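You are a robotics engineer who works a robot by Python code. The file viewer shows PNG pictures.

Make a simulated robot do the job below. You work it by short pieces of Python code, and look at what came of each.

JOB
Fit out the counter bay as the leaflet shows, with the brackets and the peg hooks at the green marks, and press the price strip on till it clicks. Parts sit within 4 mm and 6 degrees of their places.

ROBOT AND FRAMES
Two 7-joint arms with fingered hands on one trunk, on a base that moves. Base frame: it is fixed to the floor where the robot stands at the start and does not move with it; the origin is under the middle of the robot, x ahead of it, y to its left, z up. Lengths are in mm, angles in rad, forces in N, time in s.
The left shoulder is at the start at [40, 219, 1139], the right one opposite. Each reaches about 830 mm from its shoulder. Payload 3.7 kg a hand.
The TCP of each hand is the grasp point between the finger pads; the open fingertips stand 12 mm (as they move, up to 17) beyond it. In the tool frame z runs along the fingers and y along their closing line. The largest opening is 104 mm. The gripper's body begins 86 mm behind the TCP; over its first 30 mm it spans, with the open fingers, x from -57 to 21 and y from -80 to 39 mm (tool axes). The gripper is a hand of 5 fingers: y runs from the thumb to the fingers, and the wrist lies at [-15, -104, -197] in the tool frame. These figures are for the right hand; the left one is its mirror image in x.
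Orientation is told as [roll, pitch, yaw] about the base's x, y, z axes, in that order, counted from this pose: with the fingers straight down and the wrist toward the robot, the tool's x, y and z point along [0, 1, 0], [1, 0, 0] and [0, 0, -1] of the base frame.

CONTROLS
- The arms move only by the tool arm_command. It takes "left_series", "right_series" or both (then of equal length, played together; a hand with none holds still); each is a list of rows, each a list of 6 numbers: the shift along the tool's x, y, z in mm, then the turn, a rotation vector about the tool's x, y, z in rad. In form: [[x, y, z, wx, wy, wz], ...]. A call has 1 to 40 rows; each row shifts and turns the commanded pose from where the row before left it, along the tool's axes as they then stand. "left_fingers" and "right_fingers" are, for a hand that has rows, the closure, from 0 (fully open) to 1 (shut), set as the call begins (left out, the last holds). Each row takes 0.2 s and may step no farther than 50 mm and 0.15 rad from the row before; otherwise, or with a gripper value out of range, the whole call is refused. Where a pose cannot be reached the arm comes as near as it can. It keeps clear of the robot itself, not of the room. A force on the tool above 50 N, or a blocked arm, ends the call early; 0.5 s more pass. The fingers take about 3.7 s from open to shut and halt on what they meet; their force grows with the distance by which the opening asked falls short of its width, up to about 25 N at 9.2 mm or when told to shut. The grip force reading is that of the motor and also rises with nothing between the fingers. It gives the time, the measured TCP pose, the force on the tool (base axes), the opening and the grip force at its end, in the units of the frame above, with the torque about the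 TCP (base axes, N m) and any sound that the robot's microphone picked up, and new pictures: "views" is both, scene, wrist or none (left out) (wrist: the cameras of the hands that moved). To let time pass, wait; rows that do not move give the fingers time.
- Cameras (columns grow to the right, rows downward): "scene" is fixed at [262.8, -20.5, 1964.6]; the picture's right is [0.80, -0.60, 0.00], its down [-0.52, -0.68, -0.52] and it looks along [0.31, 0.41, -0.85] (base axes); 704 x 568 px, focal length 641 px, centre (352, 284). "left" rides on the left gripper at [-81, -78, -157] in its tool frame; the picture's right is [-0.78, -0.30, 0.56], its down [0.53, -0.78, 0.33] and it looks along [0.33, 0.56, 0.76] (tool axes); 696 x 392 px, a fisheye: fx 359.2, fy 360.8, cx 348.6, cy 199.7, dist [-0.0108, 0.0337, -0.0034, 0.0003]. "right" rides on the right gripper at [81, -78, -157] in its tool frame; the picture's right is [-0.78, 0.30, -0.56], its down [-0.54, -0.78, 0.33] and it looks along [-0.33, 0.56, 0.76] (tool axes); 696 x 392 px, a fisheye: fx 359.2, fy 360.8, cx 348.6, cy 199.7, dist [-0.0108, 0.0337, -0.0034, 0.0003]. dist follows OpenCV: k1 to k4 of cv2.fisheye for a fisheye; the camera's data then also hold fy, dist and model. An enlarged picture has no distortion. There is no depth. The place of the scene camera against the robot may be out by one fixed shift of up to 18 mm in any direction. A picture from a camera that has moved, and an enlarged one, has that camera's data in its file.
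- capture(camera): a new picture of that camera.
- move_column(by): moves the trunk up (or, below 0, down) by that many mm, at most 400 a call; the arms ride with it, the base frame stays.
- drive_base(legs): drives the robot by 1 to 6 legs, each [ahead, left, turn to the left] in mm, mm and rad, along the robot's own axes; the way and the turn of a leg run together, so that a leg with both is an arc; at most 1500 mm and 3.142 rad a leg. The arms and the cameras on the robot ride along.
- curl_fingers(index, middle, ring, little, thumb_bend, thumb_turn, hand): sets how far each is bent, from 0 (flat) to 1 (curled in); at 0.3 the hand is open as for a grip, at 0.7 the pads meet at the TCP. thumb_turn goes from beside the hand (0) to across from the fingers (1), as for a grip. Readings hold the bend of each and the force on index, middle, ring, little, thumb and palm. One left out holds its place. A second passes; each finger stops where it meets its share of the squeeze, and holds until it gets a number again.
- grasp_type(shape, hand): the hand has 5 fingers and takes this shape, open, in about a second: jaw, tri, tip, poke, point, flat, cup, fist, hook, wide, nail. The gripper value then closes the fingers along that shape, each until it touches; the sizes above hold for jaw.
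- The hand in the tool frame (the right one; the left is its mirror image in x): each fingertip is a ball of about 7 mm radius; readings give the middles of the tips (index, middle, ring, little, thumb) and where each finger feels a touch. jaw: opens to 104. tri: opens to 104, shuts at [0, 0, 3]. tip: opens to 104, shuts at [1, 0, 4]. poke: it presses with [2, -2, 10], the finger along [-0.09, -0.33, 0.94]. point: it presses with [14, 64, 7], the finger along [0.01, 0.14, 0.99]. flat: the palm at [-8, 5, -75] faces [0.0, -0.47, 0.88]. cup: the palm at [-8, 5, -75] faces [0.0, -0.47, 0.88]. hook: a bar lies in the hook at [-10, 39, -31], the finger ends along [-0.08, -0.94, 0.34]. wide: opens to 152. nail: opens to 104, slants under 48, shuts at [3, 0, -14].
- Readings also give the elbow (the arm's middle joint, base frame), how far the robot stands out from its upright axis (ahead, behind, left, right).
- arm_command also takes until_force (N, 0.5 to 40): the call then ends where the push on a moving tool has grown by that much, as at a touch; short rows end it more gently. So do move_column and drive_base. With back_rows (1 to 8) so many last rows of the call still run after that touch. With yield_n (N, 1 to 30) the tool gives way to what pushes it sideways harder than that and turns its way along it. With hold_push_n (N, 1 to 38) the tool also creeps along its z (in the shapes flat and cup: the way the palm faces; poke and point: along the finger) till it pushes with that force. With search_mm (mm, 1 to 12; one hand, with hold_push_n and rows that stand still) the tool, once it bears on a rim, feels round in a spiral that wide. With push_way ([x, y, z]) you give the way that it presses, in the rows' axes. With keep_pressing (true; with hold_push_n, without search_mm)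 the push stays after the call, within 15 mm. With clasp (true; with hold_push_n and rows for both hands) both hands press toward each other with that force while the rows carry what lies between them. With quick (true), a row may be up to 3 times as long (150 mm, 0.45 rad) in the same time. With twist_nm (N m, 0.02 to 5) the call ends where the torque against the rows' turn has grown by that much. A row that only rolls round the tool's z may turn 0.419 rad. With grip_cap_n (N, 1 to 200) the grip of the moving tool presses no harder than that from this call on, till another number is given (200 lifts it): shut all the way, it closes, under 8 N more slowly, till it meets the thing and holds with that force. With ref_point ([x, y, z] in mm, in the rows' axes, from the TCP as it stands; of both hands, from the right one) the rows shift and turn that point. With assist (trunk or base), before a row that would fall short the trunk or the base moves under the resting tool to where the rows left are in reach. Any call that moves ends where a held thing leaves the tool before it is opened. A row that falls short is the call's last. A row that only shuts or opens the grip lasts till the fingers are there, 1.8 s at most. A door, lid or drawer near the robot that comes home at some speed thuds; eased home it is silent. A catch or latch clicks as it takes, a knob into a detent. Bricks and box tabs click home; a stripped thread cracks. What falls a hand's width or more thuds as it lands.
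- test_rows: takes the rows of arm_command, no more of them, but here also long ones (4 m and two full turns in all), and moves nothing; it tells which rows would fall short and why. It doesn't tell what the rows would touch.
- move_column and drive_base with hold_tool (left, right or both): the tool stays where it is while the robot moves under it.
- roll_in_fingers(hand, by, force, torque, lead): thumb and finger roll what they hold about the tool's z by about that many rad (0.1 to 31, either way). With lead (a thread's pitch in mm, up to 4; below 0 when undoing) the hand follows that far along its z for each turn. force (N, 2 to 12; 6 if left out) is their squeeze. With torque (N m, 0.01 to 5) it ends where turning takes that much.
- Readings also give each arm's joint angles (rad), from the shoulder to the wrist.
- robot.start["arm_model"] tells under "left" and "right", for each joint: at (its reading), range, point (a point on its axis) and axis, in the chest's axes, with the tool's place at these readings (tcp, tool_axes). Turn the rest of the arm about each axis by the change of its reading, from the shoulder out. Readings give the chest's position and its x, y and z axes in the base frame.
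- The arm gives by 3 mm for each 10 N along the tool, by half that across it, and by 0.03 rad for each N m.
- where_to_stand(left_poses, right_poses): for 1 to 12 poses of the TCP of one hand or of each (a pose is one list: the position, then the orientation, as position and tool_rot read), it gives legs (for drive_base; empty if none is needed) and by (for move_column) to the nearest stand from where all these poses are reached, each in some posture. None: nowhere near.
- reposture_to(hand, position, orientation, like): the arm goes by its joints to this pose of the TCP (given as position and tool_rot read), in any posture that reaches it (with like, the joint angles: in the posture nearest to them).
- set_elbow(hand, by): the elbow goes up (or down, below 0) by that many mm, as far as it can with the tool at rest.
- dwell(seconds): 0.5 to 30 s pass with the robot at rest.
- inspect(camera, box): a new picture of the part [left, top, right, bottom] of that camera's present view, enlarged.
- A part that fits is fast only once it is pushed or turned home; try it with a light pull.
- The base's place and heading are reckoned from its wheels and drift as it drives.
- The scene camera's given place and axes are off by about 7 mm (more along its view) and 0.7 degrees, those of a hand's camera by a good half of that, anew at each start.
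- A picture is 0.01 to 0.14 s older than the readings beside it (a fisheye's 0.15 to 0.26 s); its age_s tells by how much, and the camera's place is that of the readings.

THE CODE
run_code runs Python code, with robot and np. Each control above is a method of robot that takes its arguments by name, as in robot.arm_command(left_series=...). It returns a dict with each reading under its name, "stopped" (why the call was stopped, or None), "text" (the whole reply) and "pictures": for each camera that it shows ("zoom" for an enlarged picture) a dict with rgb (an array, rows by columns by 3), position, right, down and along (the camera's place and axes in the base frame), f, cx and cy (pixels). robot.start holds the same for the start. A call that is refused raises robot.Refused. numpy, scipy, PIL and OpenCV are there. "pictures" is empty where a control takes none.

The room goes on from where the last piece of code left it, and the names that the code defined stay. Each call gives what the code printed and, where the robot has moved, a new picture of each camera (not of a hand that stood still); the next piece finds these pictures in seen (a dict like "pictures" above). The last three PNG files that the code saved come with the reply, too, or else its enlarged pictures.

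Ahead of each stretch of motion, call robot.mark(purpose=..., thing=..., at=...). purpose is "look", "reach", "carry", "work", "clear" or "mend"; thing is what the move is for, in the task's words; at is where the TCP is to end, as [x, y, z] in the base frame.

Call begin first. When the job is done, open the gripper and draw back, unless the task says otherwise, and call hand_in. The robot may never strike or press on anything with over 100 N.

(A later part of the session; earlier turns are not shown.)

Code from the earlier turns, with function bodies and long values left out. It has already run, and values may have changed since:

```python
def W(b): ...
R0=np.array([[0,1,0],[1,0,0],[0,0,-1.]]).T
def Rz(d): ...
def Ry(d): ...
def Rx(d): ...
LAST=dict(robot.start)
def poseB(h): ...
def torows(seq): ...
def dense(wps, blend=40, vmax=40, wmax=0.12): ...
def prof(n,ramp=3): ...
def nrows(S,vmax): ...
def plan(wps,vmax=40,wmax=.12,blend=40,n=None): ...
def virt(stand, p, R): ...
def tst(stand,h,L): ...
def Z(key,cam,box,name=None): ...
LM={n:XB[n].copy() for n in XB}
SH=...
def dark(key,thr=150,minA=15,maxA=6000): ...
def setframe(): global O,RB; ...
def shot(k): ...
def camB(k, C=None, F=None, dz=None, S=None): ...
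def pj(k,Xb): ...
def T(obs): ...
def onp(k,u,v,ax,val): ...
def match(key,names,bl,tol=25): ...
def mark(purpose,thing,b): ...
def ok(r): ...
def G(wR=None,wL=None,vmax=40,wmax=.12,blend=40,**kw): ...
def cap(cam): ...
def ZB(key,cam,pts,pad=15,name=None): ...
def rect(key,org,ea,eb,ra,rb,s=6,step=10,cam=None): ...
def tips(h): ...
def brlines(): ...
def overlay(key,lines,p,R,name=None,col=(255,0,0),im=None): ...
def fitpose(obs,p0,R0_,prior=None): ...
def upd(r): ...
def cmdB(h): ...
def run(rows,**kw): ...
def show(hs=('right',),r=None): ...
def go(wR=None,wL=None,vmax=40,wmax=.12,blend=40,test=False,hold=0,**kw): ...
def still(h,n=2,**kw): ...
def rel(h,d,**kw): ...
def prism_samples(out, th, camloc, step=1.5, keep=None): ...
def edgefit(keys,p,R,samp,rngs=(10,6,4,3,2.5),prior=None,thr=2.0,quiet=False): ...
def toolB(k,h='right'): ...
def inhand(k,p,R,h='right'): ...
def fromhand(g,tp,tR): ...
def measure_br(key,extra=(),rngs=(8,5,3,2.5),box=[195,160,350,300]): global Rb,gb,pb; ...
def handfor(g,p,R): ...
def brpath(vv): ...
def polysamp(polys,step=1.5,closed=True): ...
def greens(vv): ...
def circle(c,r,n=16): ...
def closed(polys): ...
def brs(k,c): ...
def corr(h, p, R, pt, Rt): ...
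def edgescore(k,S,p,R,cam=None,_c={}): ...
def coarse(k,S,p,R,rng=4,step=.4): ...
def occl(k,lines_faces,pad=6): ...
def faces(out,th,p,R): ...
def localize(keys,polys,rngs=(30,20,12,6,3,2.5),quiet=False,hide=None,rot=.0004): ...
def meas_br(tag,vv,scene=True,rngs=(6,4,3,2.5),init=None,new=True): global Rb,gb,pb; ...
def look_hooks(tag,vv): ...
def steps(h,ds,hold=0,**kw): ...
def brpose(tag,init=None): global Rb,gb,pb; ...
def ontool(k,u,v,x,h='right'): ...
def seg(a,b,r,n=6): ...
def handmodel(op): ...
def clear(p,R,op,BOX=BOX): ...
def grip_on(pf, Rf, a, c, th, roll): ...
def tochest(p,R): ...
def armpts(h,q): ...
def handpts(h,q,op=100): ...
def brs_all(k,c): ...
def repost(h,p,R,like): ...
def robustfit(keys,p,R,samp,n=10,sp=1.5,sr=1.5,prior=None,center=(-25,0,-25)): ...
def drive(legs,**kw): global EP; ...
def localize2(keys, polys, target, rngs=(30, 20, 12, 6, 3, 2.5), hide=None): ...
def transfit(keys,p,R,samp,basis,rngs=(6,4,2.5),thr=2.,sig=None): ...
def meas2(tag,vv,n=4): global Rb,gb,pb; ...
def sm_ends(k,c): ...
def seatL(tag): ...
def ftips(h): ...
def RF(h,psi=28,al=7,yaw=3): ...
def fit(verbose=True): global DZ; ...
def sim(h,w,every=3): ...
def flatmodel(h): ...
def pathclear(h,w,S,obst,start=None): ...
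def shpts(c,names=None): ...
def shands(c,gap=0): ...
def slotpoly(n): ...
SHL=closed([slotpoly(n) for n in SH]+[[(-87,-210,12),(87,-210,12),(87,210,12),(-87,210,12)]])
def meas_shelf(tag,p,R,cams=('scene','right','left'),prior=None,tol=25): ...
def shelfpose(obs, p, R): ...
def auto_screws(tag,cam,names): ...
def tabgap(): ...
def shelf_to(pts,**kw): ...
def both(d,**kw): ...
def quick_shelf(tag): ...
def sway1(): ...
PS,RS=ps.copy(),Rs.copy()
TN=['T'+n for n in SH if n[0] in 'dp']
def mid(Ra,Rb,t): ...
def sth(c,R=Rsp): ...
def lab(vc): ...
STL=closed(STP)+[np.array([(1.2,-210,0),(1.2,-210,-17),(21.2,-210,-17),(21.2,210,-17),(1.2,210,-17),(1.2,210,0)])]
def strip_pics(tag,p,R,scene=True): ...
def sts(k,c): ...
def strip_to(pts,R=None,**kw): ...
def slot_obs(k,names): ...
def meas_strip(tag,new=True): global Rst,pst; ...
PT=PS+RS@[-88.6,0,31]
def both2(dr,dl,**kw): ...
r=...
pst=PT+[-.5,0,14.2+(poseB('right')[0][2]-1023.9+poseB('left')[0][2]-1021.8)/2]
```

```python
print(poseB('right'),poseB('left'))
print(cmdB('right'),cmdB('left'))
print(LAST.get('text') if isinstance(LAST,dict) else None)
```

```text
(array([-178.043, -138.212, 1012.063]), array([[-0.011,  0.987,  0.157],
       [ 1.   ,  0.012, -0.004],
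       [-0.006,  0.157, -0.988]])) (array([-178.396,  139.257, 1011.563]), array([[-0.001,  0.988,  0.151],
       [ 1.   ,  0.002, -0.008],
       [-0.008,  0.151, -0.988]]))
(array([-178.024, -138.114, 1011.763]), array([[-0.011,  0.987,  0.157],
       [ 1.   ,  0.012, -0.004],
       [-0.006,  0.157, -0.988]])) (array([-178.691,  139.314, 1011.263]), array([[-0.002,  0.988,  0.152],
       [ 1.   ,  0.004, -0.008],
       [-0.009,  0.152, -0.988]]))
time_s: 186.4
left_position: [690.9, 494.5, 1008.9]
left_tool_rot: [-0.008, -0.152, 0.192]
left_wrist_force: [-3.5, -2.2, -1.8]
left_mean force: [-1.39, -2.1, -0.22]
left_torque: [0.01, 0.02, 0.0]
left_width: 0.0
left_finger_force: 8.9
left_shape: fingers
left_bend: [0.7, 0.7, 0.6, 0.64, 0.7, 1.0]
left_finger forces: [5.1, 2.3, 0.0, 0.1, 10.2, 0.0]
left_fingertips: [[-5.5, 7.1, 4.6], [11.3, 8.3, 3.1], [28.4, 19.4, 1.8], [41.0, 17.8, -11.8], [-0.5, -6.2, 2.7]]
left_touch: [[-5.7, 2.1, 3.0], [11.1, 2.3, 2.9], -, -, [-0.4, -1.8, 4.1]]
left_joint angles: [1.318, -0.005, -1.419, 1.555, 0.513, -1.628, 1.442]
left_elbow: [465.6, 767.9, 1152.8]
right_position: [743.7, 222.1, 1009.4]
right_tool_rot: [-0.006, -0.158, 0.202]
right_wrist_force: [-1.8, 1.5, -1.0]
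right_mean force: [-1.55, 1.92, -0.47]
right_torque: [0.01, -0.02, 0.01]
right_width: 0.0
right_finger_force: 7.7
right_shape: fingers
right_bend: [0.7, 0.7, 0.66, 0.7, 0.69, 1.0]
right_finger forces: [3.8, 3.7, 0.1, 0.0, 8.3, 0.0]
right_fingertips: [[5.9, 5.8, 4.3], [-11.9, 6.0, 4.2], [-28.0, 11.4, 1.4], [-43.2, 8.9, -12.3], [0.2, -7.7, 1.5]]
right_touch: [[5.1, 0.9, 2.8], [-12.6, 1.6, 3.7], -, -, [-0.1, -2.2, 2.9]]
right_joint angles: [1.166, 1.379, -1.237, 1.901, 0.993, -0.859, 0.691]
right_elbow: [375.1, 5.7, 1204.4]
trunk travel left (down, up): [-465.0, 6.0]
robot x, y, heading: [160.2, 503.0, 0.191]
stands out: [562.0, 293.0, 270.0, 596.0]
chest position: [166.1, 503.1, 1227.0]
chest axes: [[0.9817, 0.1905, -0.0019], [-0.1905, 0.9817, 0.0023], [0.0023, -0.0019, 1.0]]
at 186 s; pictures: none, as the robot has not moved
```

```python
mark('work','price strip',poseB('right')[0]+[0,0,-5])
r=both(np.array([0,0,-9.]),vmax=1.5,until_force=18,hold=0)
print(r['text'][:600])
```

```text
t 188.5 stopped: None ['heard: snap']
  right p [-178.6 -139.1 1010.3] err [-0.6 -1.   7.5] rpy [-0.5 -9.2  0.7] F [-1.6  0.2  8.4] M [ 0.02 -0.02  0.06] w 0.0 ff [4.3, 6.0, 0.1, 0.0, 10.0, 0.1] q [ 1.16  1.38 -1.24  1.89  0.99 -0.85  0.69]
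  left p [-179.9  139.5 1008.7] err [-1.2  0.2  6.4] rpy [-1.  -9.1  0.4] F [-1.7  0.4 10.8] M [-0.02 -0.07  0.01] w 0.0 ff [15.6, 4.4, 0.1, 0.0, 9.7, 0.0] q [ 1.31 -0.01 -1.42  1.55  0.5  -1.62  1.45]
time_s: 188.5
left_position: [689.4, 494.5, 1006.0]
left_tool_rot: [-0.017, -0.159, 0.198]
left_wrist_force: [-1.7, 0.1, 10.8]
left_torque: [-0.01, -0.07, 0.01]
left_width: 0.0
left_finger_force: 14.9
left_shape: fingers
left_bend: [0.7, 0.7, 0.6, 0.6, 0.7, 1.0]
left_finger forces: [15.6, 4.4, 0.1, 0.0, 9.7, 0.0]
left_fingertips: [[-5.5, 7.1, 4.6], [11.3, 8.3, 3.1], [28.4, 19.4, 1.8], [41.9, 23.3, -12.4], [-0.5, -6.2, 2.7]]
left_touch: [[-7.4, 5.6, 7.3], [10.5, 2.9, 6.8], -, -, [-0.1, -1.0, 4.6]]
left_joint angles: [1.307, -0.009, -1.421, 1.548, 0.497, -1.62, 1.447]
left_elbow: [465.8, 767.3,
at 189 s; pictures: scene, right
```

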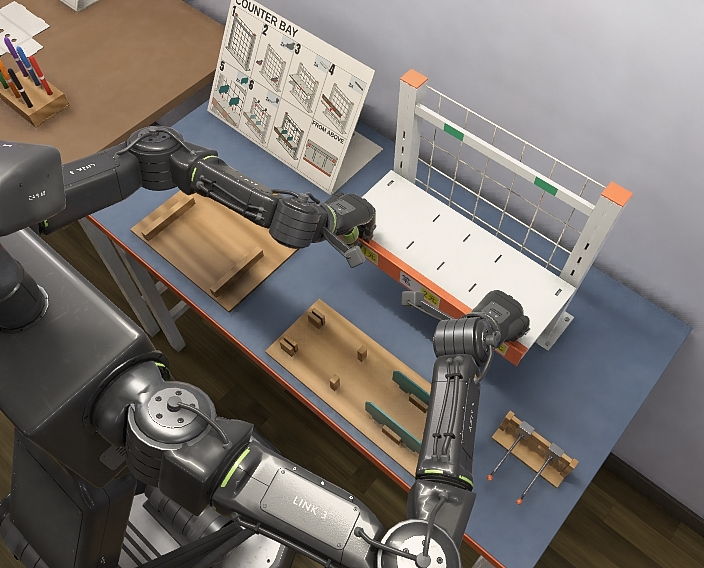

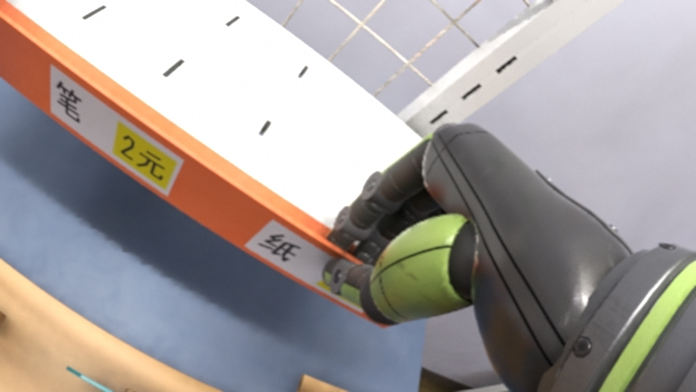

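```python
pst=pst+[0,0,-2.2]
meas_strip('sn1')
```

```text
{'l': 6, 'r': 6}
 shelf [-180.16    1.07 1014.39] [-0.06 -0.2   0.13] sd [0.16 0.15 0.18] [0.15 0.19 0.12] rms 0.81
 scene shift [ 0.25 -0.12  0.1 ]
 off target: left peg [-1.58 -0.04  0.99] right peg [-1.54 -0.04  1.25]
at 189 s; pictures: a.png, b.png
```

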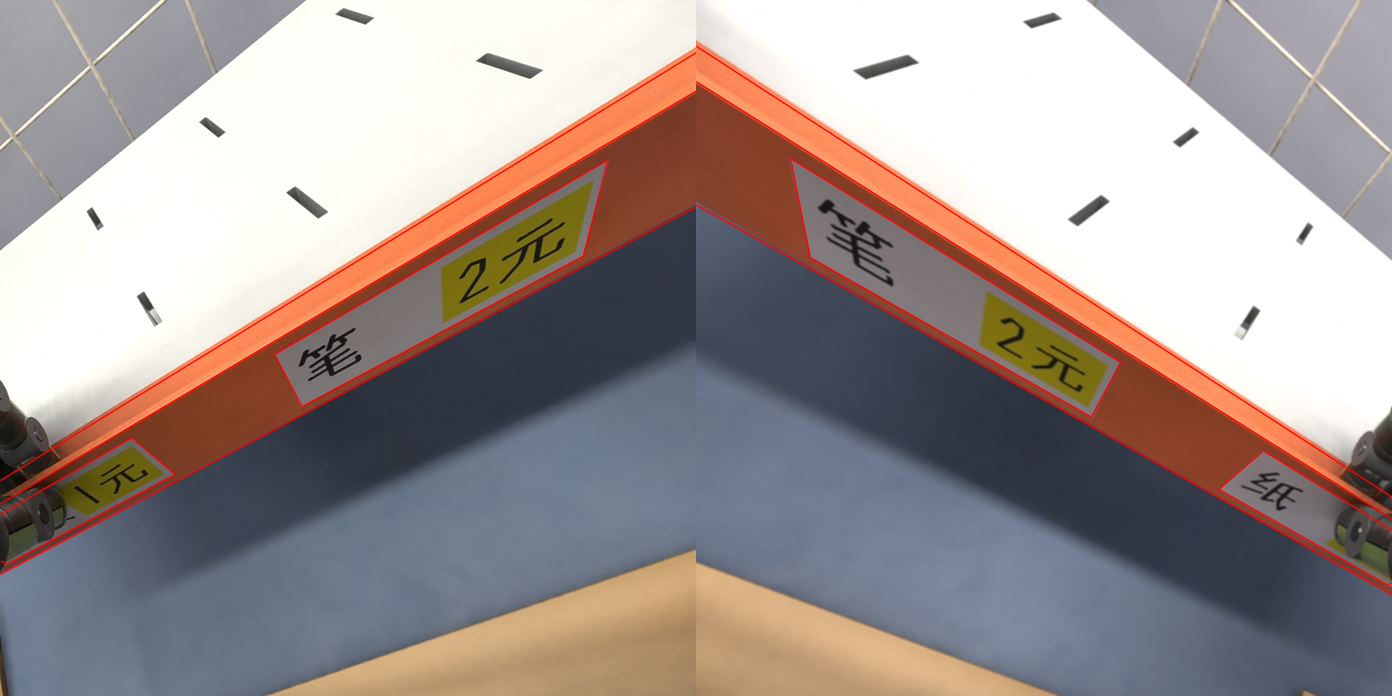

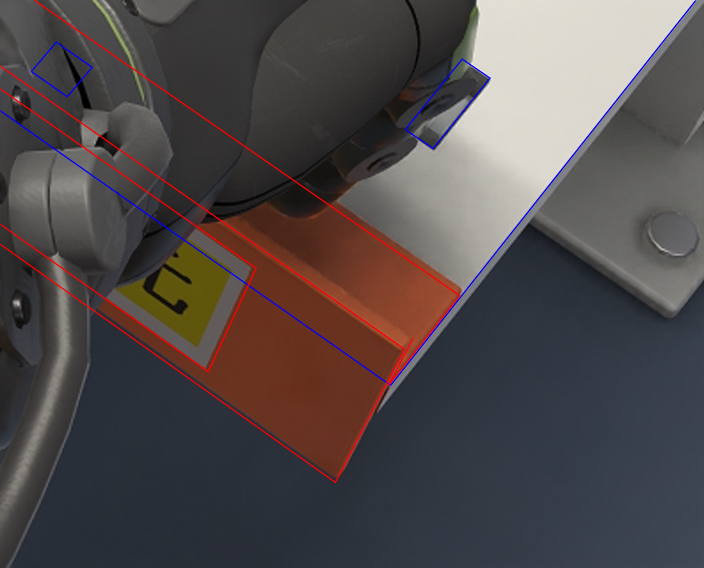

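```python
r=both(np.array([0,0,-6.]),vmax=1.5,until_force=14,hold=2)
meas_strip('sn2')
```

```text
t 190.5 stopped: None []
  right p [-179.8 -139.  1008. ] err [-1.8 -0.9 11.2] rpy [-0.5 -9.7  0.7] F [-2.6  0.2 14.7] M [-0.06 -0.03  0.07] w 0.0 ff [4.2, 10.8, 0.0, 0.0, 11.5, 0.0] q [ 1.15  1.37 -1.24  1.88  0.98 -0.83  0.69]
  left p [-180.4  139.4 1007.4] err [-1.7  0.1 11.1] rpy [-1.  -9.5  0.3] F [-0.9  0.2 18.8] M [-0.03 -0.12  0.02] w 0.0 ff [17.4, 7.9, 0.1, 0.0, 9.4, 0.1] q [ 1.3  -0.01 -1.42  1.55  0.49 -1.61  1.45]
{'l': 6, 'r': 6}
 shelf [-180.31    1.07 1013.9 ] [-0.   -0.52  0.15] sd [0.16 0.15 0.19] [0.14 0.18 0.11] rms 0.81
 scene shift [ 0.27 -0.34  0.04]
 off target: left peg [-1.66 -0.02  0.72] right peg [-1.51 -0.02  0.69]
at 191 s; pictures: scene, a.png, b.png
```

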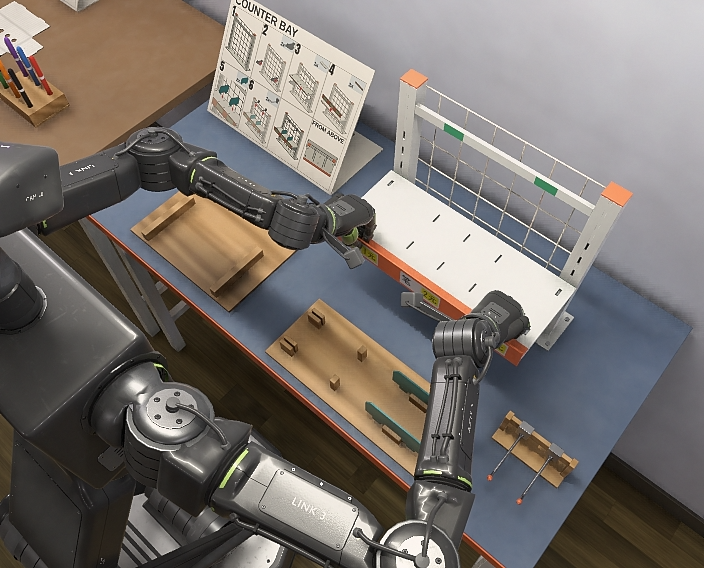

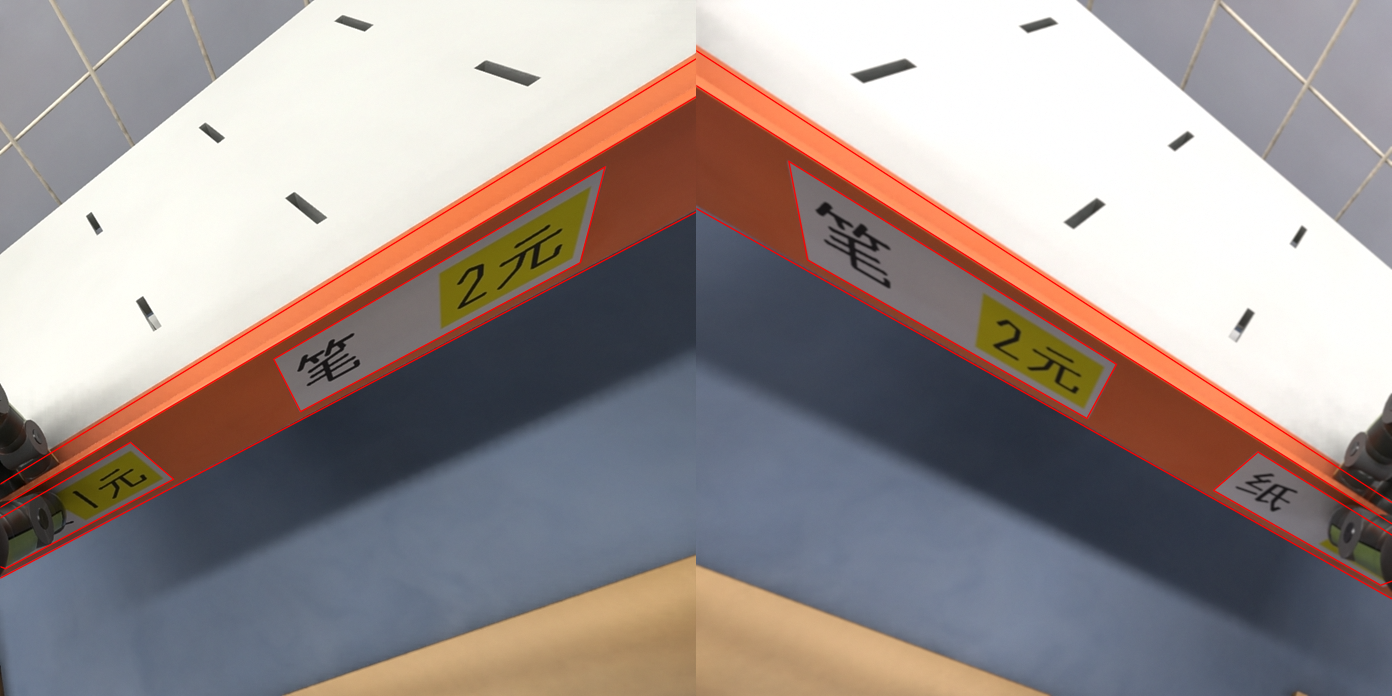

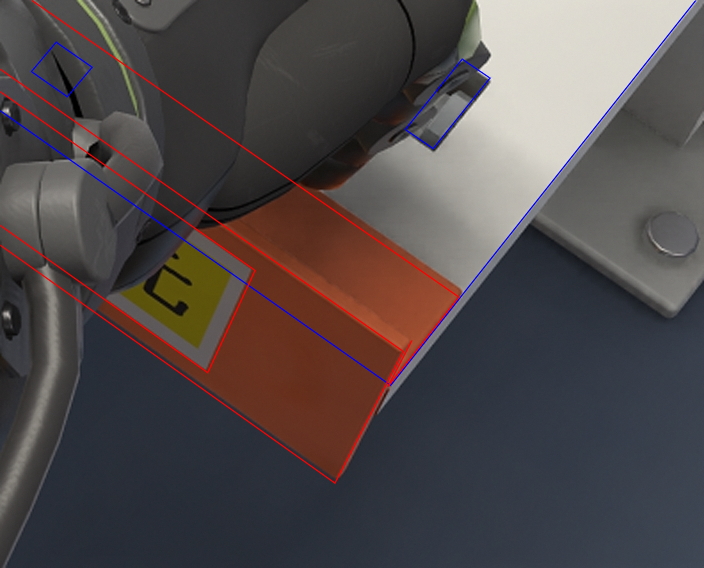

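```python
r=both(np.array([0,0,15.5]),vmax=4,hold=4)
meas_strip('sn3')
```

```text
t 192.8 stopped: None []
  right p [-179.1 -138.3 1011.8] err [-1.1 -0.2 -0.5] rpy [-0.4 -8.6  0.6] F [-1.5  2.  -3.8] M [-0.04 -0.01  0.03] w 0.0 ff [3.3, 3.0, 0.1, 0.1, 7.5, 0.0] q [ 1.16  1.38 -1.23  1.9   1.   -0.87  0.68]
  left p [-179.4  137.7 1011.6] err [-0.7 -1.6 -0.2] rpy [-0.6 -8.5  0.1] F [-2.1 -2.1 -0.1] M [ 0.02 -0.01 -0.03] w 0.0 ff [3.0, 4.5, 0.0, 0.0, 7.4, 0.0] q [ 1.31 -0.   -1.41  1.56  0.51 -1.64  1.44]
{'l': 6, 'r': 6}
 shelf [-180.12    1.15 1014.7 ] [-0.03 -0.02  0.09] sd [0.16 0.15 0.18] [0.14 0.18 0.12] rms 0.9
 scene shift [0.95 0.17 0.57]
 off target: left peg [-1.5   0.03  1.35] right peg [-1.64  0.03  1.44]
at 193 s; pictures: scene, right, a.png, b.png
```

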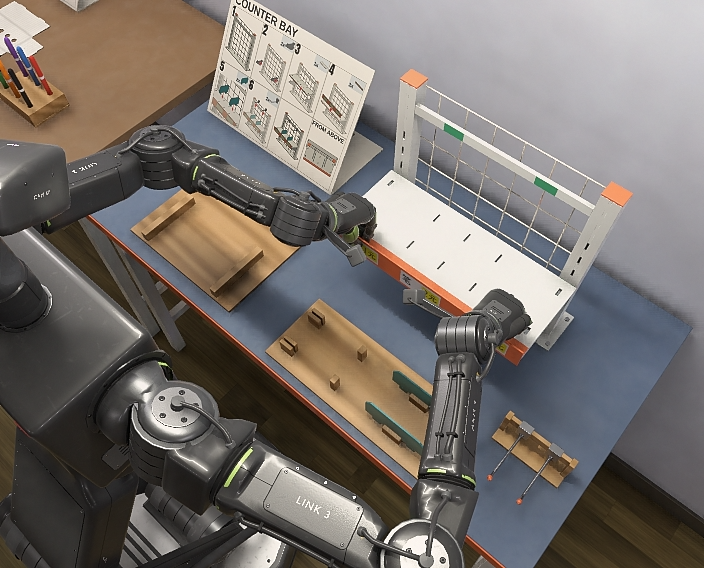

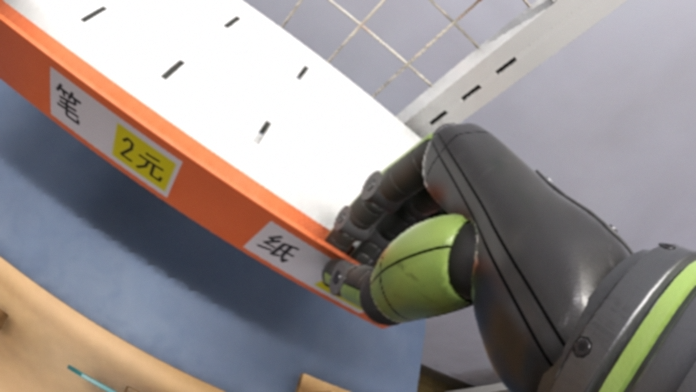

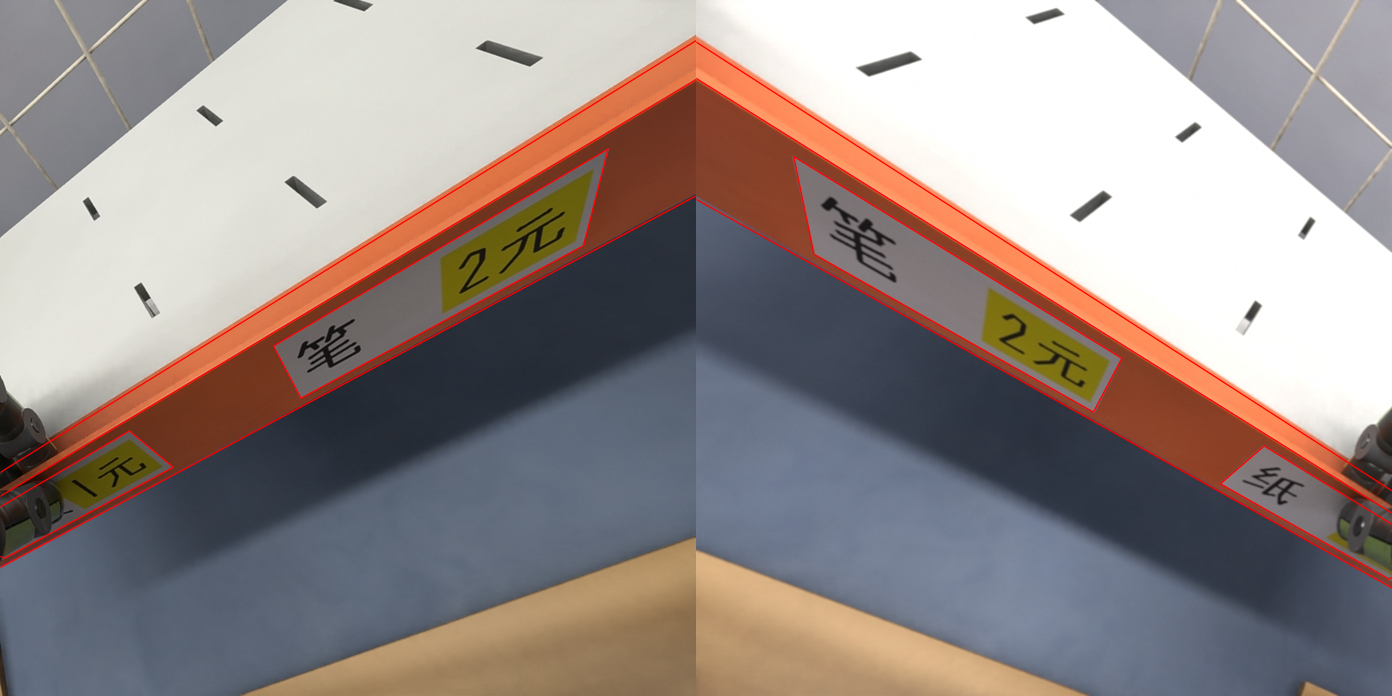

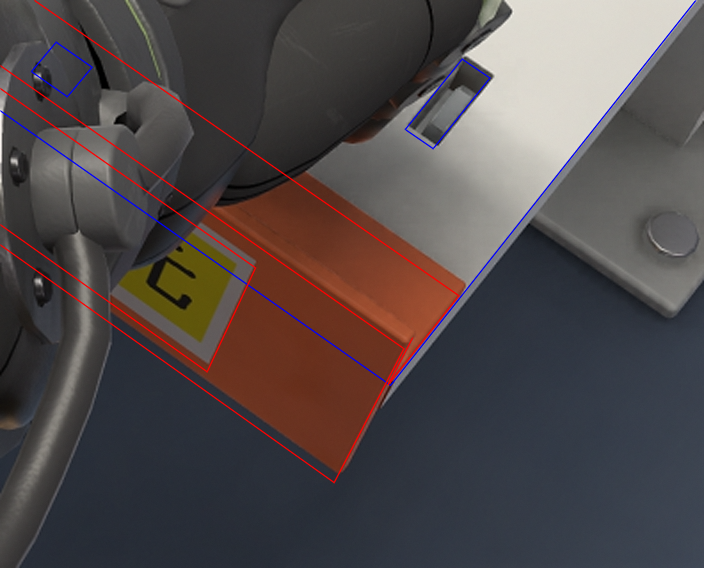

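```python
DO=np.array([(-67,0),(-50,0),(-50,-12),(-30,-12),(-30,0),(30,0),(30,-12),(50,-12),(50,0),(67,0),(67,41),(53,55),(-53,55),(-67,41)],float)
def DL(out=None,th=3.):
    o=DO if out is None else out
    return [np.c_[np.r_[o[:,0],o[0,0]],np.full(len(o)+1,b),np.r_[o[:,1],o[0,1]]] for b in (-th/2,th/2)]
pd1=np.array([-284.4,-100,822.]);pd2=np.array([-364.5,-100,822.]);Rd=Rz(90)
ZB('s_dv','scene',[pd1+[0,70,55],pd1+[0,-70,55],pd2+[0,70,-12],pd2+[0,-70,-12]],6,'-')
im=overlay('s_dv',DL(),pd1,Rd);overlay('s_dv',DL(),pd2,Rd,'a.png',im=im)
Rpick=Rx(20)@R0;Rplace=Rz(-90)@Rpick
pr,Rr=cmdB('right');pl,Rl=cmdB('left')
wR=[(pr+[-3,0,26],Rr),([-262,-122,1030],mid(Rr,Rpick,.4)),(pd1+[0,-14,55+30],Rpick)]
Rpark=Rz(-55)@Ry(-35)@R0
wL=[(pl+[-3,0,26],Rl),([-230,210,1070],mid(Rl,Rpark,.3)),([-290,350,1085],Rpark)]
go(wR,wL,test=2)
sim('right',wR);sim('left',wL)
# view of the parked left camera
cpos=np.array([-290,350,1085])+Rpark@[-81,-78,-157];ax=[Rpark@np.array(a) for a in ([-0.78,-0.30,0.56],[0.53,-0.78,0.33],[0.33,0.56,0.76])]
for X in [(-40,70,995),(-120,70,995),(-40,-70,995),(-120,-70,995),(0,90,1190),(0,-90,1190)]:
    d=np.array(X)-cpos;c=np.array([a@d for a in ax]);th=np.arctan2(np.hypot(c[0],c[1]),c[2]);print(X,(np.array([348,200])+360*th*c[:2]/np.hypot(c[0],c[1])).round(0),np.linalg.norm(d).round(0))
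```

```text
13 rows: ['every row is in reach']
right 0 [-178. -138. 1012.] [ 1.16  1.38 -1.23  1.91  0.99 -0.87  0.7 ] 0.0 elbow [-575. -283. 1202.]
right 3 [-216. -131. 1035.] [ 1.19  1.49 -1.21  2.03  1.11 -0.89  0.7 ] 0.0 elbow [-608. -290. 1217.]
right 6 [-273. -118.  968.] [ 1.06  1.62 -1.35  2.08  1.22 -0.6   0.7 ] 0.0 elbow [-646. -293. 1229.]
right 9 [-284. -114.  907.] [ 0.96  1.57 -1.45  1.97  1.32 -0.4   0.6 ] 0.0 elbow [-633. -293. 1218.]
left 0 [-179.  139. 1012.] [ 1.31  0.   -1.41  1.57  0.51 -1.64  1.44] 0.0 elbow [-345.  445. 1152.]
left 3 [-198.  163. 1049.] [ 1.34  0.13 -1.37  1.79  0.54 -1.66  1.4 ] 0.0 elbow [-343.  484. 1163.]
left 6 [-240.  232. 1072.] [ 1.3   0.52 -1.32  2.22  0.53 -1.42  1.26] 0.0 elbow [-377.  604. 1160.]
left 9 [-266.  294. 1079.] [ 1.23  0.96 -1.3   2.39  0.58 -0.87  1.01] 0.0 elbow [-464.  711. 1170.]
left 12 [-288.  345. 1084.] [ 1.33  1.29 -1.49  2.37  0.95 -0.3   0.5 ] 0.0 elbow [-548.  762. 1208.]
left 13 [-290.  350. 1085.] [ 1.38  1.31 -1.54  2.36  1.07 -0.25  0.37] 0.0 elbow [-554.  764. 1213.]
(-40, 70, 995) [381. 171.] 569.0
(-120, 70, 995) [418. 158.] 515.0
(-40, -70, 995) [415. 124.] 666.0
(-120, -70, 995) [449. 109.] 621.0
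(0, 90, 1190) [279.  92.] 560.0
(0, -90, 1190) [341.  45.] 684.0
at 193 s; pictures: scene, a.png
```

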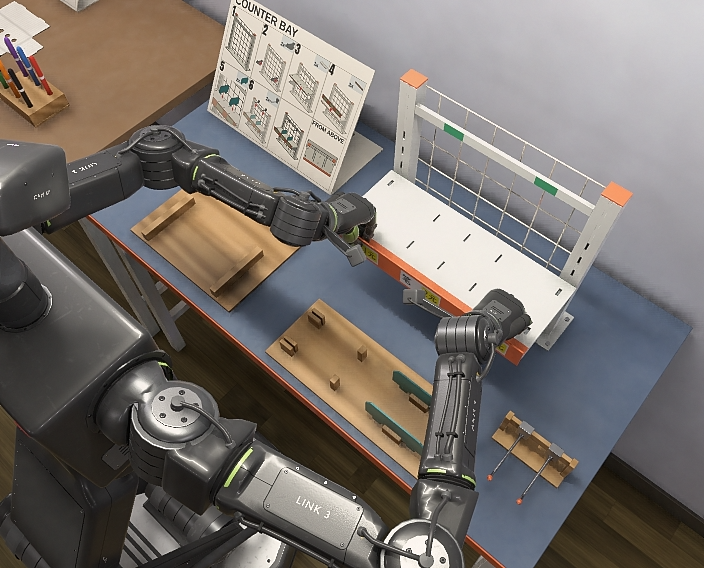

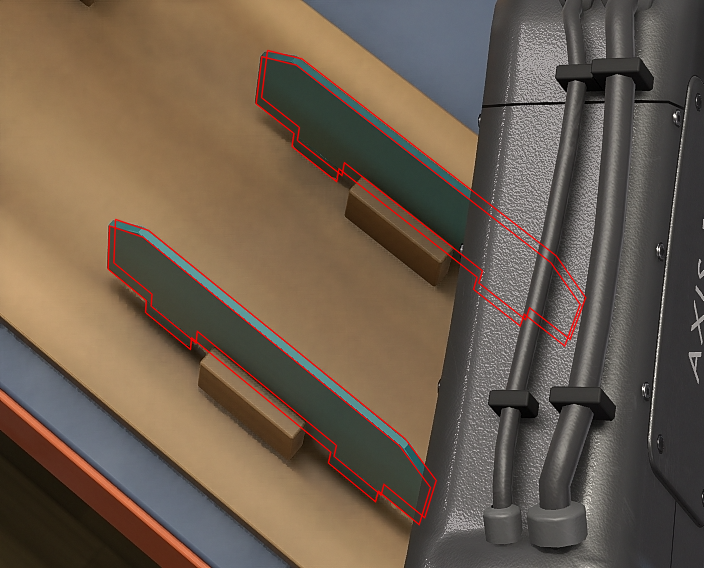

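```python
mark('clear','price strip',pr+[-3,0,26])
r=both(np.array([0,0,-3.5]),vmax=3)
r=both(np.array([0,0,.3]),vmax=3,hold=3,right_fingers=0.82,left_fingers=0.82)
tips('right');tips('left')
```

```text
t 193.6 stopped: None []
  right p [-178.3 -138.5 1011.5] err [-0.3 -0.4  2.7] rpy [-0.5 -8.9  0.6] F [-1.   1.1 -0.2] M [-0.04  0.02  0.06] w 0.0 ff [3.6, 3.3, 0.1, 0.1, 8.0, 0.0] q [ 1.16  1.38 -1.23  1.89  1.   -0.86  0.68]
  left p [-181.   139.3 1009.3] err [-2.4 -0.1  1. ] rpy [-0.6 -8.8  0.2] F [-3.  -0.9  4.7] M [-0.02 -0.05 -0.02] w 0.0 ff [5.6, 5.4, 0.0, 0.1, 8.6, 0.0] q [ 1.31 -0.01 -1.41  1.56  0.5  -1.63  1.44]
t 195.4 stopped: None []
  right p [-178.7 -138.6 1009.4] err [-0.7 -0.5  0.3] rpy [-0.4 -8.7  0.6] F [-0.2 -0.   0.2] M [-0.    0.03 -0.02] w 20.6 ff [0.0, 0.0, 0.0, 0.0, 0.1, 0.0] q [ 1.16  1.38 -1.23  1.9   1.   -0.86  0.69]
  left p [-178.2  140.4 1008.4] err [ 0.5  1.1 -0.2] rpy [-0.7 -8.8  0.3] F [ 1.5 -0.2  3.9] M [ 0.11 -0.05 -0.05] w 18.7 ff [0.0, 3.3, 0.0, 0.0, 0.1, 0.0] q [ 1.31 -0.   -1.41  1.56  0.5  -1.63  1.44]
right [[6.1, 17.8, 3.9], [-11.2, 15.8, 3.6], [-27.7, 16.4, 0.0], [-42.2, 19.0, -12.0], [0.2, -16.9, 3.3]] [0.63, 0.63, 0.63, 0.63, 0.62, 1.0] 0.0 {}
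left [[-4.6, 16.9, 3.8], [10.9, 16.4, 4.7], [28.3, 17.4, -0.2], [42.9, 19.2, -13.2], [0.7, -17.0, 3.5]] [0.62, 0.62, 0.63, 0.63, 0.63, 1.0] 0.1 {'left_touch': [None, [9.5, 15.5, 12.5], None, None, None]}
at 195 s; pictures: scene, right, left
```

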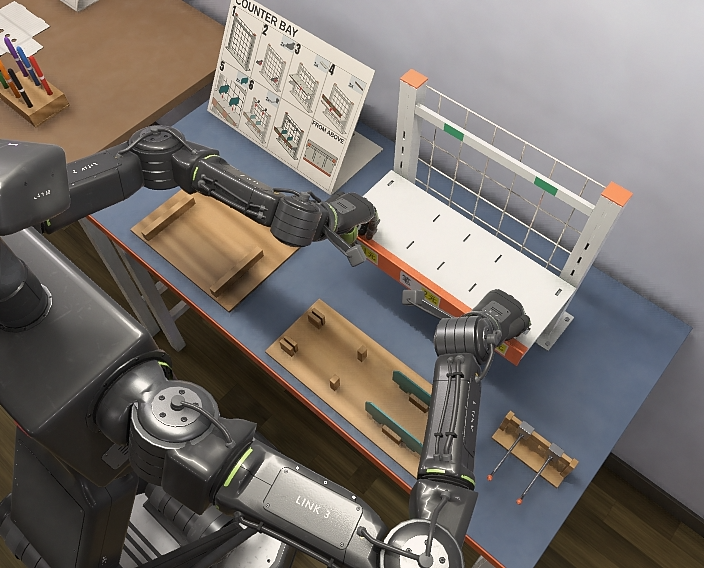

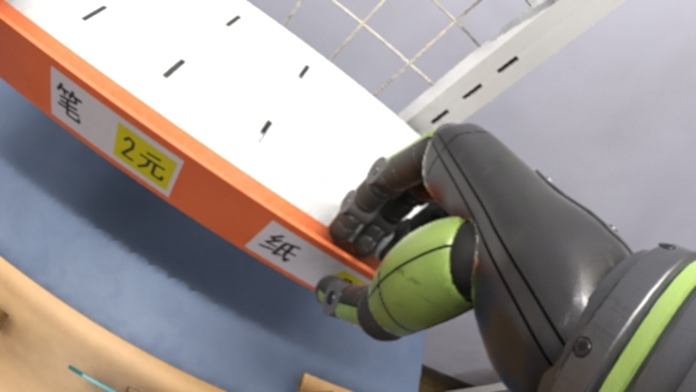

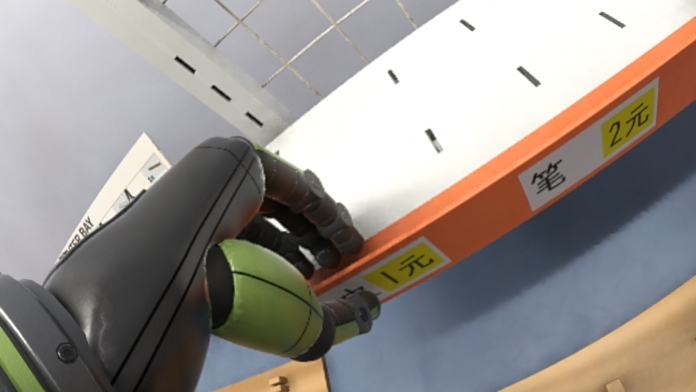

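```python
pr,Rr=cmdB('right');pl,Rl=cmdB('left')
g1=pd1+[0,1,37];hov1=g1-Rpick[:,2]*48
wR=[(pr+[-3,0,40],Rr),([-268,-122,1038],mid(Rr,Rpick,.4)),(hov1,Rpick)]
wL=[(pl+[-3,0,40],Rl),([-230,210,1075],mid(Rl,Rpark,.3)),([-290,350,1085],Rpark)]
OB={'strip':(np.array([-181,-215,975]),np.array([-176,215,1014.5])),'shelf':(np.array([-176,-215,982]),np.array([-3,215,996]))}
HM=np.vstack(list(handmodel(21).values()))
for h,w in [('right',wR),('left',wL)]: print(pathclear(h,w,HM*([1,1,1,1] if h=='right' else [-1,1,1,1]),OB))
mark('reach','divider',g1)
r=G(wR,wL,blend=30,hold=3,right_fingers=0.8)
ZB('r_d1','right',[pd1+[0,70,55],pd1+[0,-70,55],pd1+[0,70,-12],pd1+[0,-70,-12]],8,'-')
ZB('s_d1','scene',[pd1+[0,70,55],pd1+[0,-70,55],pd1+[0,70,-12],pd1+[0,-70,-12]],8,'-')
overlay('r_d1',DL(),pd1,Rd,'a.png');overlay('s_d1',DL(),pd1,Rd,'b.png');
```

```text
{'strip': 6, 'shelf': 4}
{'strip': 7, 'shelf': 3}
t 199.4 stopped: None []
  right p [-286.2 -116.4  905.1] err [-1.8 -1.   1. ] rpy [19.7  0.1 -0.1] F [ 0.3  0.2 -0. ] M [-0.   -0.01 -0.02] w 21.6 ff [0.0, 0.0, 0.1, 0.1, 0.0, 0.0] q [ 0.92  1.57 -1.41  1.95  1.36 -0.39  0.55]
  left p [-290.5  349.9 1084.3] err [-0.5 -0.1 -0.7] rpy [ -0.5 -35.  -54.6] F [ 0.1 -0.  -0.1] M [-0.01  0.01  0.  ] w 19.0 ff [0.0, 0.1, 0.0, 0.0, 0.1, 0.0] q [ 1.3   1.29 -1.46  2.36  1.02 -0.28  0.42]
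at 199 s; pictures: scene, right, left, a.png, b.png
```

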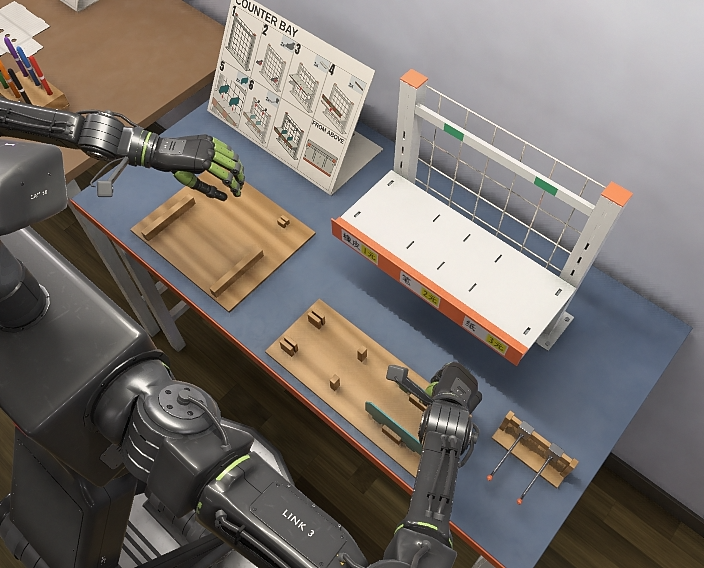

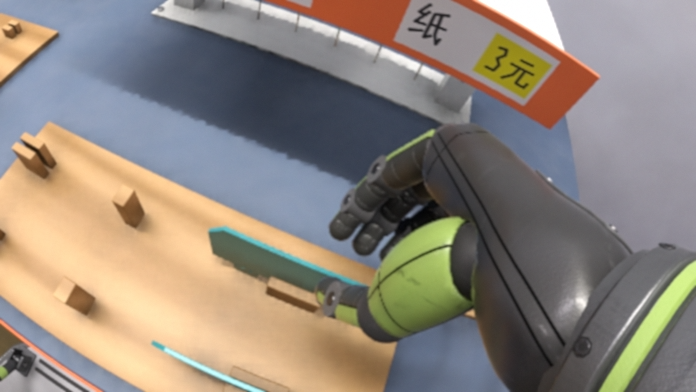

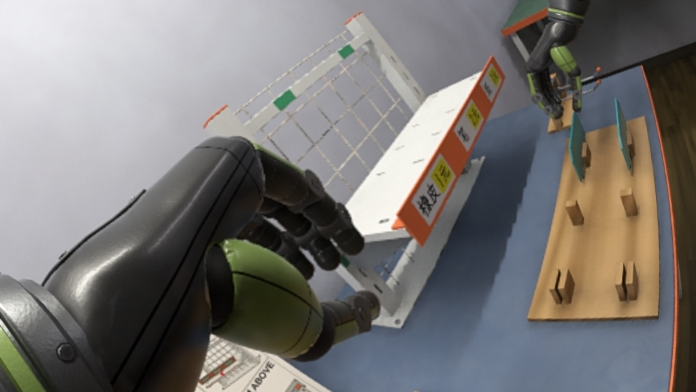

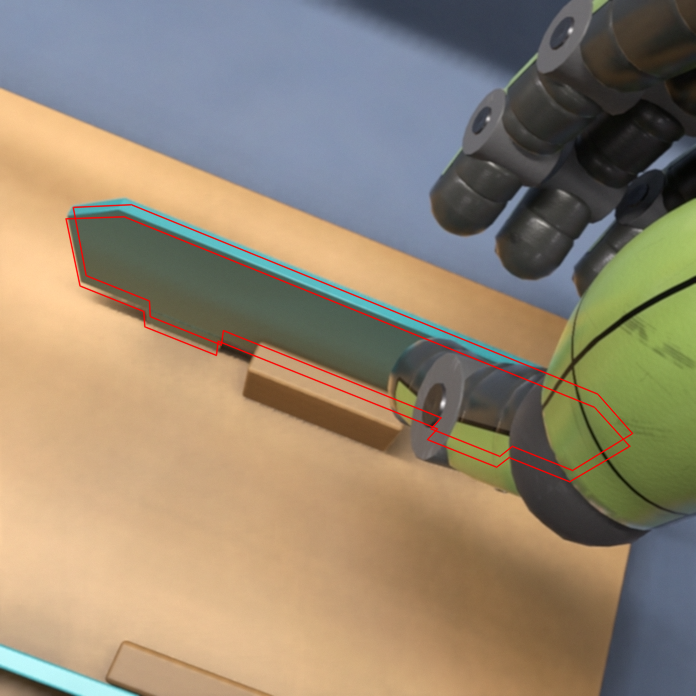

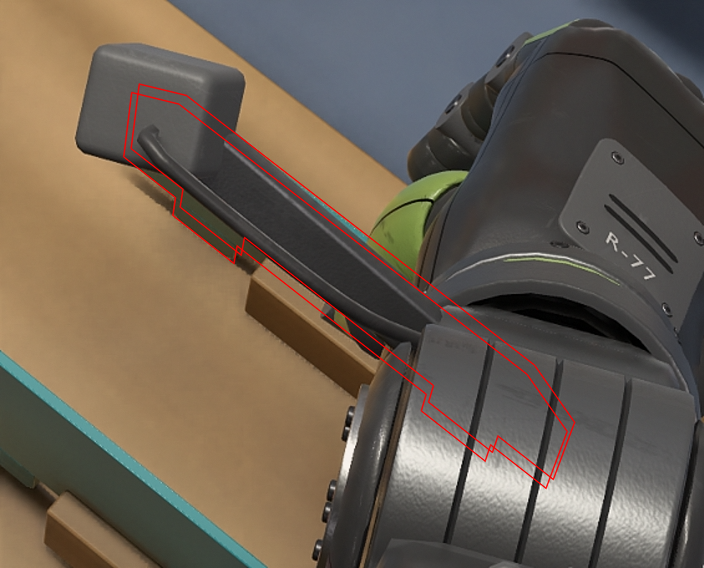

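```python
print(SH,TN);print(list(LM))
ZB('l_d1','left',[pd1+[0,70,55],pd1+[0,-70,95],pd2+[0,70,-12],pd2+[0,-70,55]],5,'-')
im=overlay('l_d1',DL(),pd1,Rd);overlay('l_d1',DL(),pd2,Rd,'a.png',im=im)
DN=[n for n in TN if n[1]=='d']
ZB('s_sl','scene',[LM[n] for n in DN],10,'-');overlay('s_sl',SHL,PS,RS,'b.png')
ZB('l_se','left',[PS+[-95,215,35],PS+[-95,215,-15],PS+[-30,150,12],PS+[-30,215,-15]],5,'-');overlay('l_se',STL,np.array([-180.2,1.1,1014.2]),RS,'c.png',im=overlay('l_se',SHL,PS,RS,col=(0,0,255)));
```

```text
{'bl': (-30, 190), 'fl': (-130, 190), 'br': (-30, -190), 'fr': (-130, -190), 'pl': (-164.6, 140), 'pr': (-164.6, -140), 'd1b': (-39.8, 70), 'd2b': (-39.8, 0), 'd3b': (-39.8, -70), 'd1f': (-119.8, 70), 'd2f': (-119.8, 0), 'd3f': (-119.8, -70)} ['Tpl', 'Tpr', 'Td1b', 'Td2b', 'Td3b', 'Td1f', 'Td2f', 'Td3f']
['gL_ul', 'gL_ur', 'gL_dl', 'gL_dr', 'gR_ul', 'gR_ur', 'gR_dl', 'gR_dr', 'scrL', 'scrR', 'scrRb', 'tip1', 'tip2', 'bd_nl', 'bd_fr', 'bd_nr', 'h1_bl', 'h1_br', 'h1_fl', 'h1_fr', 'h2_bl', 'h2_br', 'h2_fl', 'h2_fr', 'wire1', 'wire6', 'wire5', 'sh_br', 'sh_fr', 'sh_frb', 'sh_s_br', 'sh_s_fr', 'sh_s_fl', 'sh_p_l', 'st_tr', 'st_br', 'st_fl', 'bn_tip', 'bf_tip', 'scrLb', 'Sbl', 'Sfl', 'Sbr', 'Sfr', 'Spl', 'Spr', 'Sd1b', 'Sd2b', 'Sd3b', 'Sd1f', 'Sd2f', 'Sd3f', 'Tbl', 'Tfl', 'Tbr', 'Tfr', 'Tpl', 'Tpr', 'Td1b', 'Td2b', 'Td3b', 'Td1f', 'Td2f', 'Td3f']
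at 199 s; pictures: a.png, b.png, c.png
```

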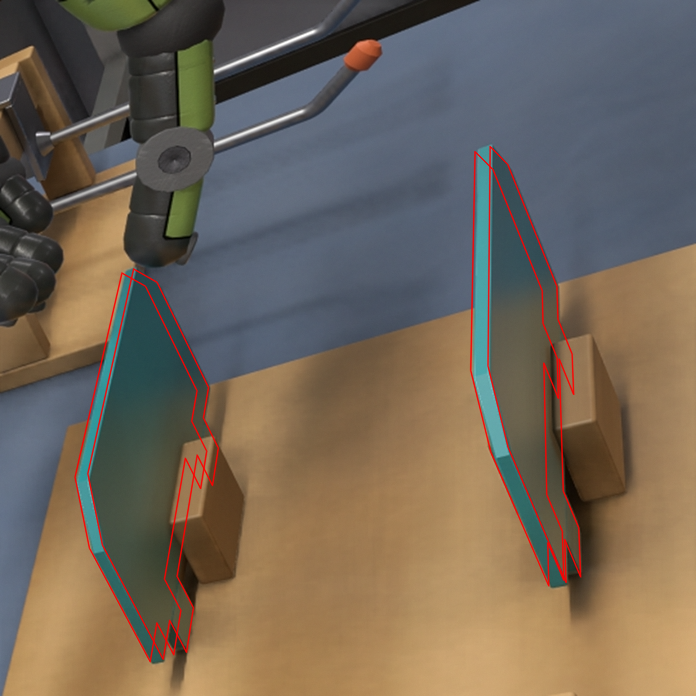

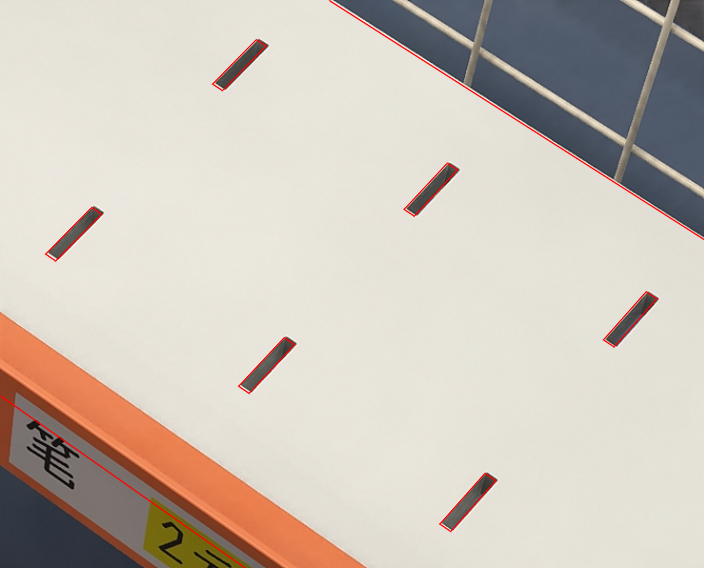

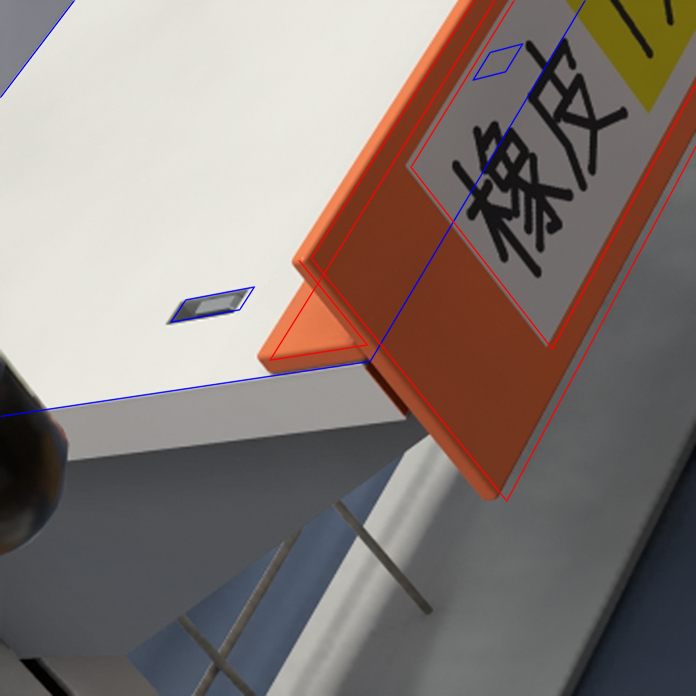

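```python
Rpk=Ry(-7)@Rpick
r=G([(g1+[0.5,0,0],Rpk)],vmax=16,hold=1,right_fingers=0.87)
r=still('right',6,right_fingers=1.0,grip_cap_n=10);tips('right')
r=upd(robot.curl_fingers(hand='right',ring=0.57,little=0.57));show(['right'],r);tips('right')
ZB('l_d1g','left',[pd1+[30,70,55],pd1+[30,-70,95],pd1+[-30,70,-12],pd1+[-30,-70,55]],5,'-')
overlay('l_d1g',DL(),pd1,Rd,'a.png');
```

```text
t 201.5 stopped: None []
  right p [-284.4 -100.4  860. ] err [-0.5 -1.4  1. ] rpy [19.9 -6.6  0.2] F [-0.5  0.6  0.1] M [ 0.03  0.03 -0.02] w 15.0 ff [0.0, 0.0, 0.1, 0.0, 0.0, 0.0] q [ 0.73  1.5  -1.41  1.92  0.56 -0.18  1.25]
t 203.7 stopped: None []
  right p [-284.  -100.3  860. ] err [-0.1 -1.3  1. ] rpy [19.9 -6.8  0.5] F [ 1.6 -0.3  0.2] M [-0.03 -0.05  0.16] w 0.0 ff [3.7, 2.5, 3.2, 2.2, 8.6, 0.0] q [ 0.73  1.5  -1.41  1.92  0.56 -0.17  1.24]
right [[5.8, 6.5, 3.7], [-10.8, 4.5, 4.2], [-28.0, 3.9, 0.8], [-43.9, 3.6, -12.4], [0.5, -8.2, 3.0]] [0.7, 0.7, 0.71, 0.71, 0.7, 1.0] 9.8 {'right_touch': [[6.6, 1.6, 2.5], [-10.9, 0.4, 4.6], [-26.6, -1.1, 0.2], [-43.6, -1.1, -12.6], [-0.4, -2.0, 2.2]]}
t 204.6 stopped: None []
  right p [-284.6 -100.5  859.9] err [-0.7 -1.5  0.9] rpy [19.8 -6.5  0.1] F [ 1.1 -0.1  0.2] M [-0.01  0.03  0.01] w 0.0 ff [4.5, 3.5, 0.1, 0.1, 8.0, 0.0] q [ 0.73  1.5  -1.41  1.92  0.56 -0.18  1.25]
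right [[5.8, 6.5, 3.7], [-11.6, 6.1, 4.1], [-27.9, 9.6, 0.6], [-45.3, 15.1, -10.2], [0.4, -7.7, 3.7]] [0.7, 0.7, 0.68, 0.63, 0.7, 1.0] 8.2 {'right_touch': [[5.9, 2.4, 3.5], [-9.5, 0.6, 4.1], None, None, [0.6, -1.9, 3.2]]}
at 205 s; pictures: scene, right, a.png
```

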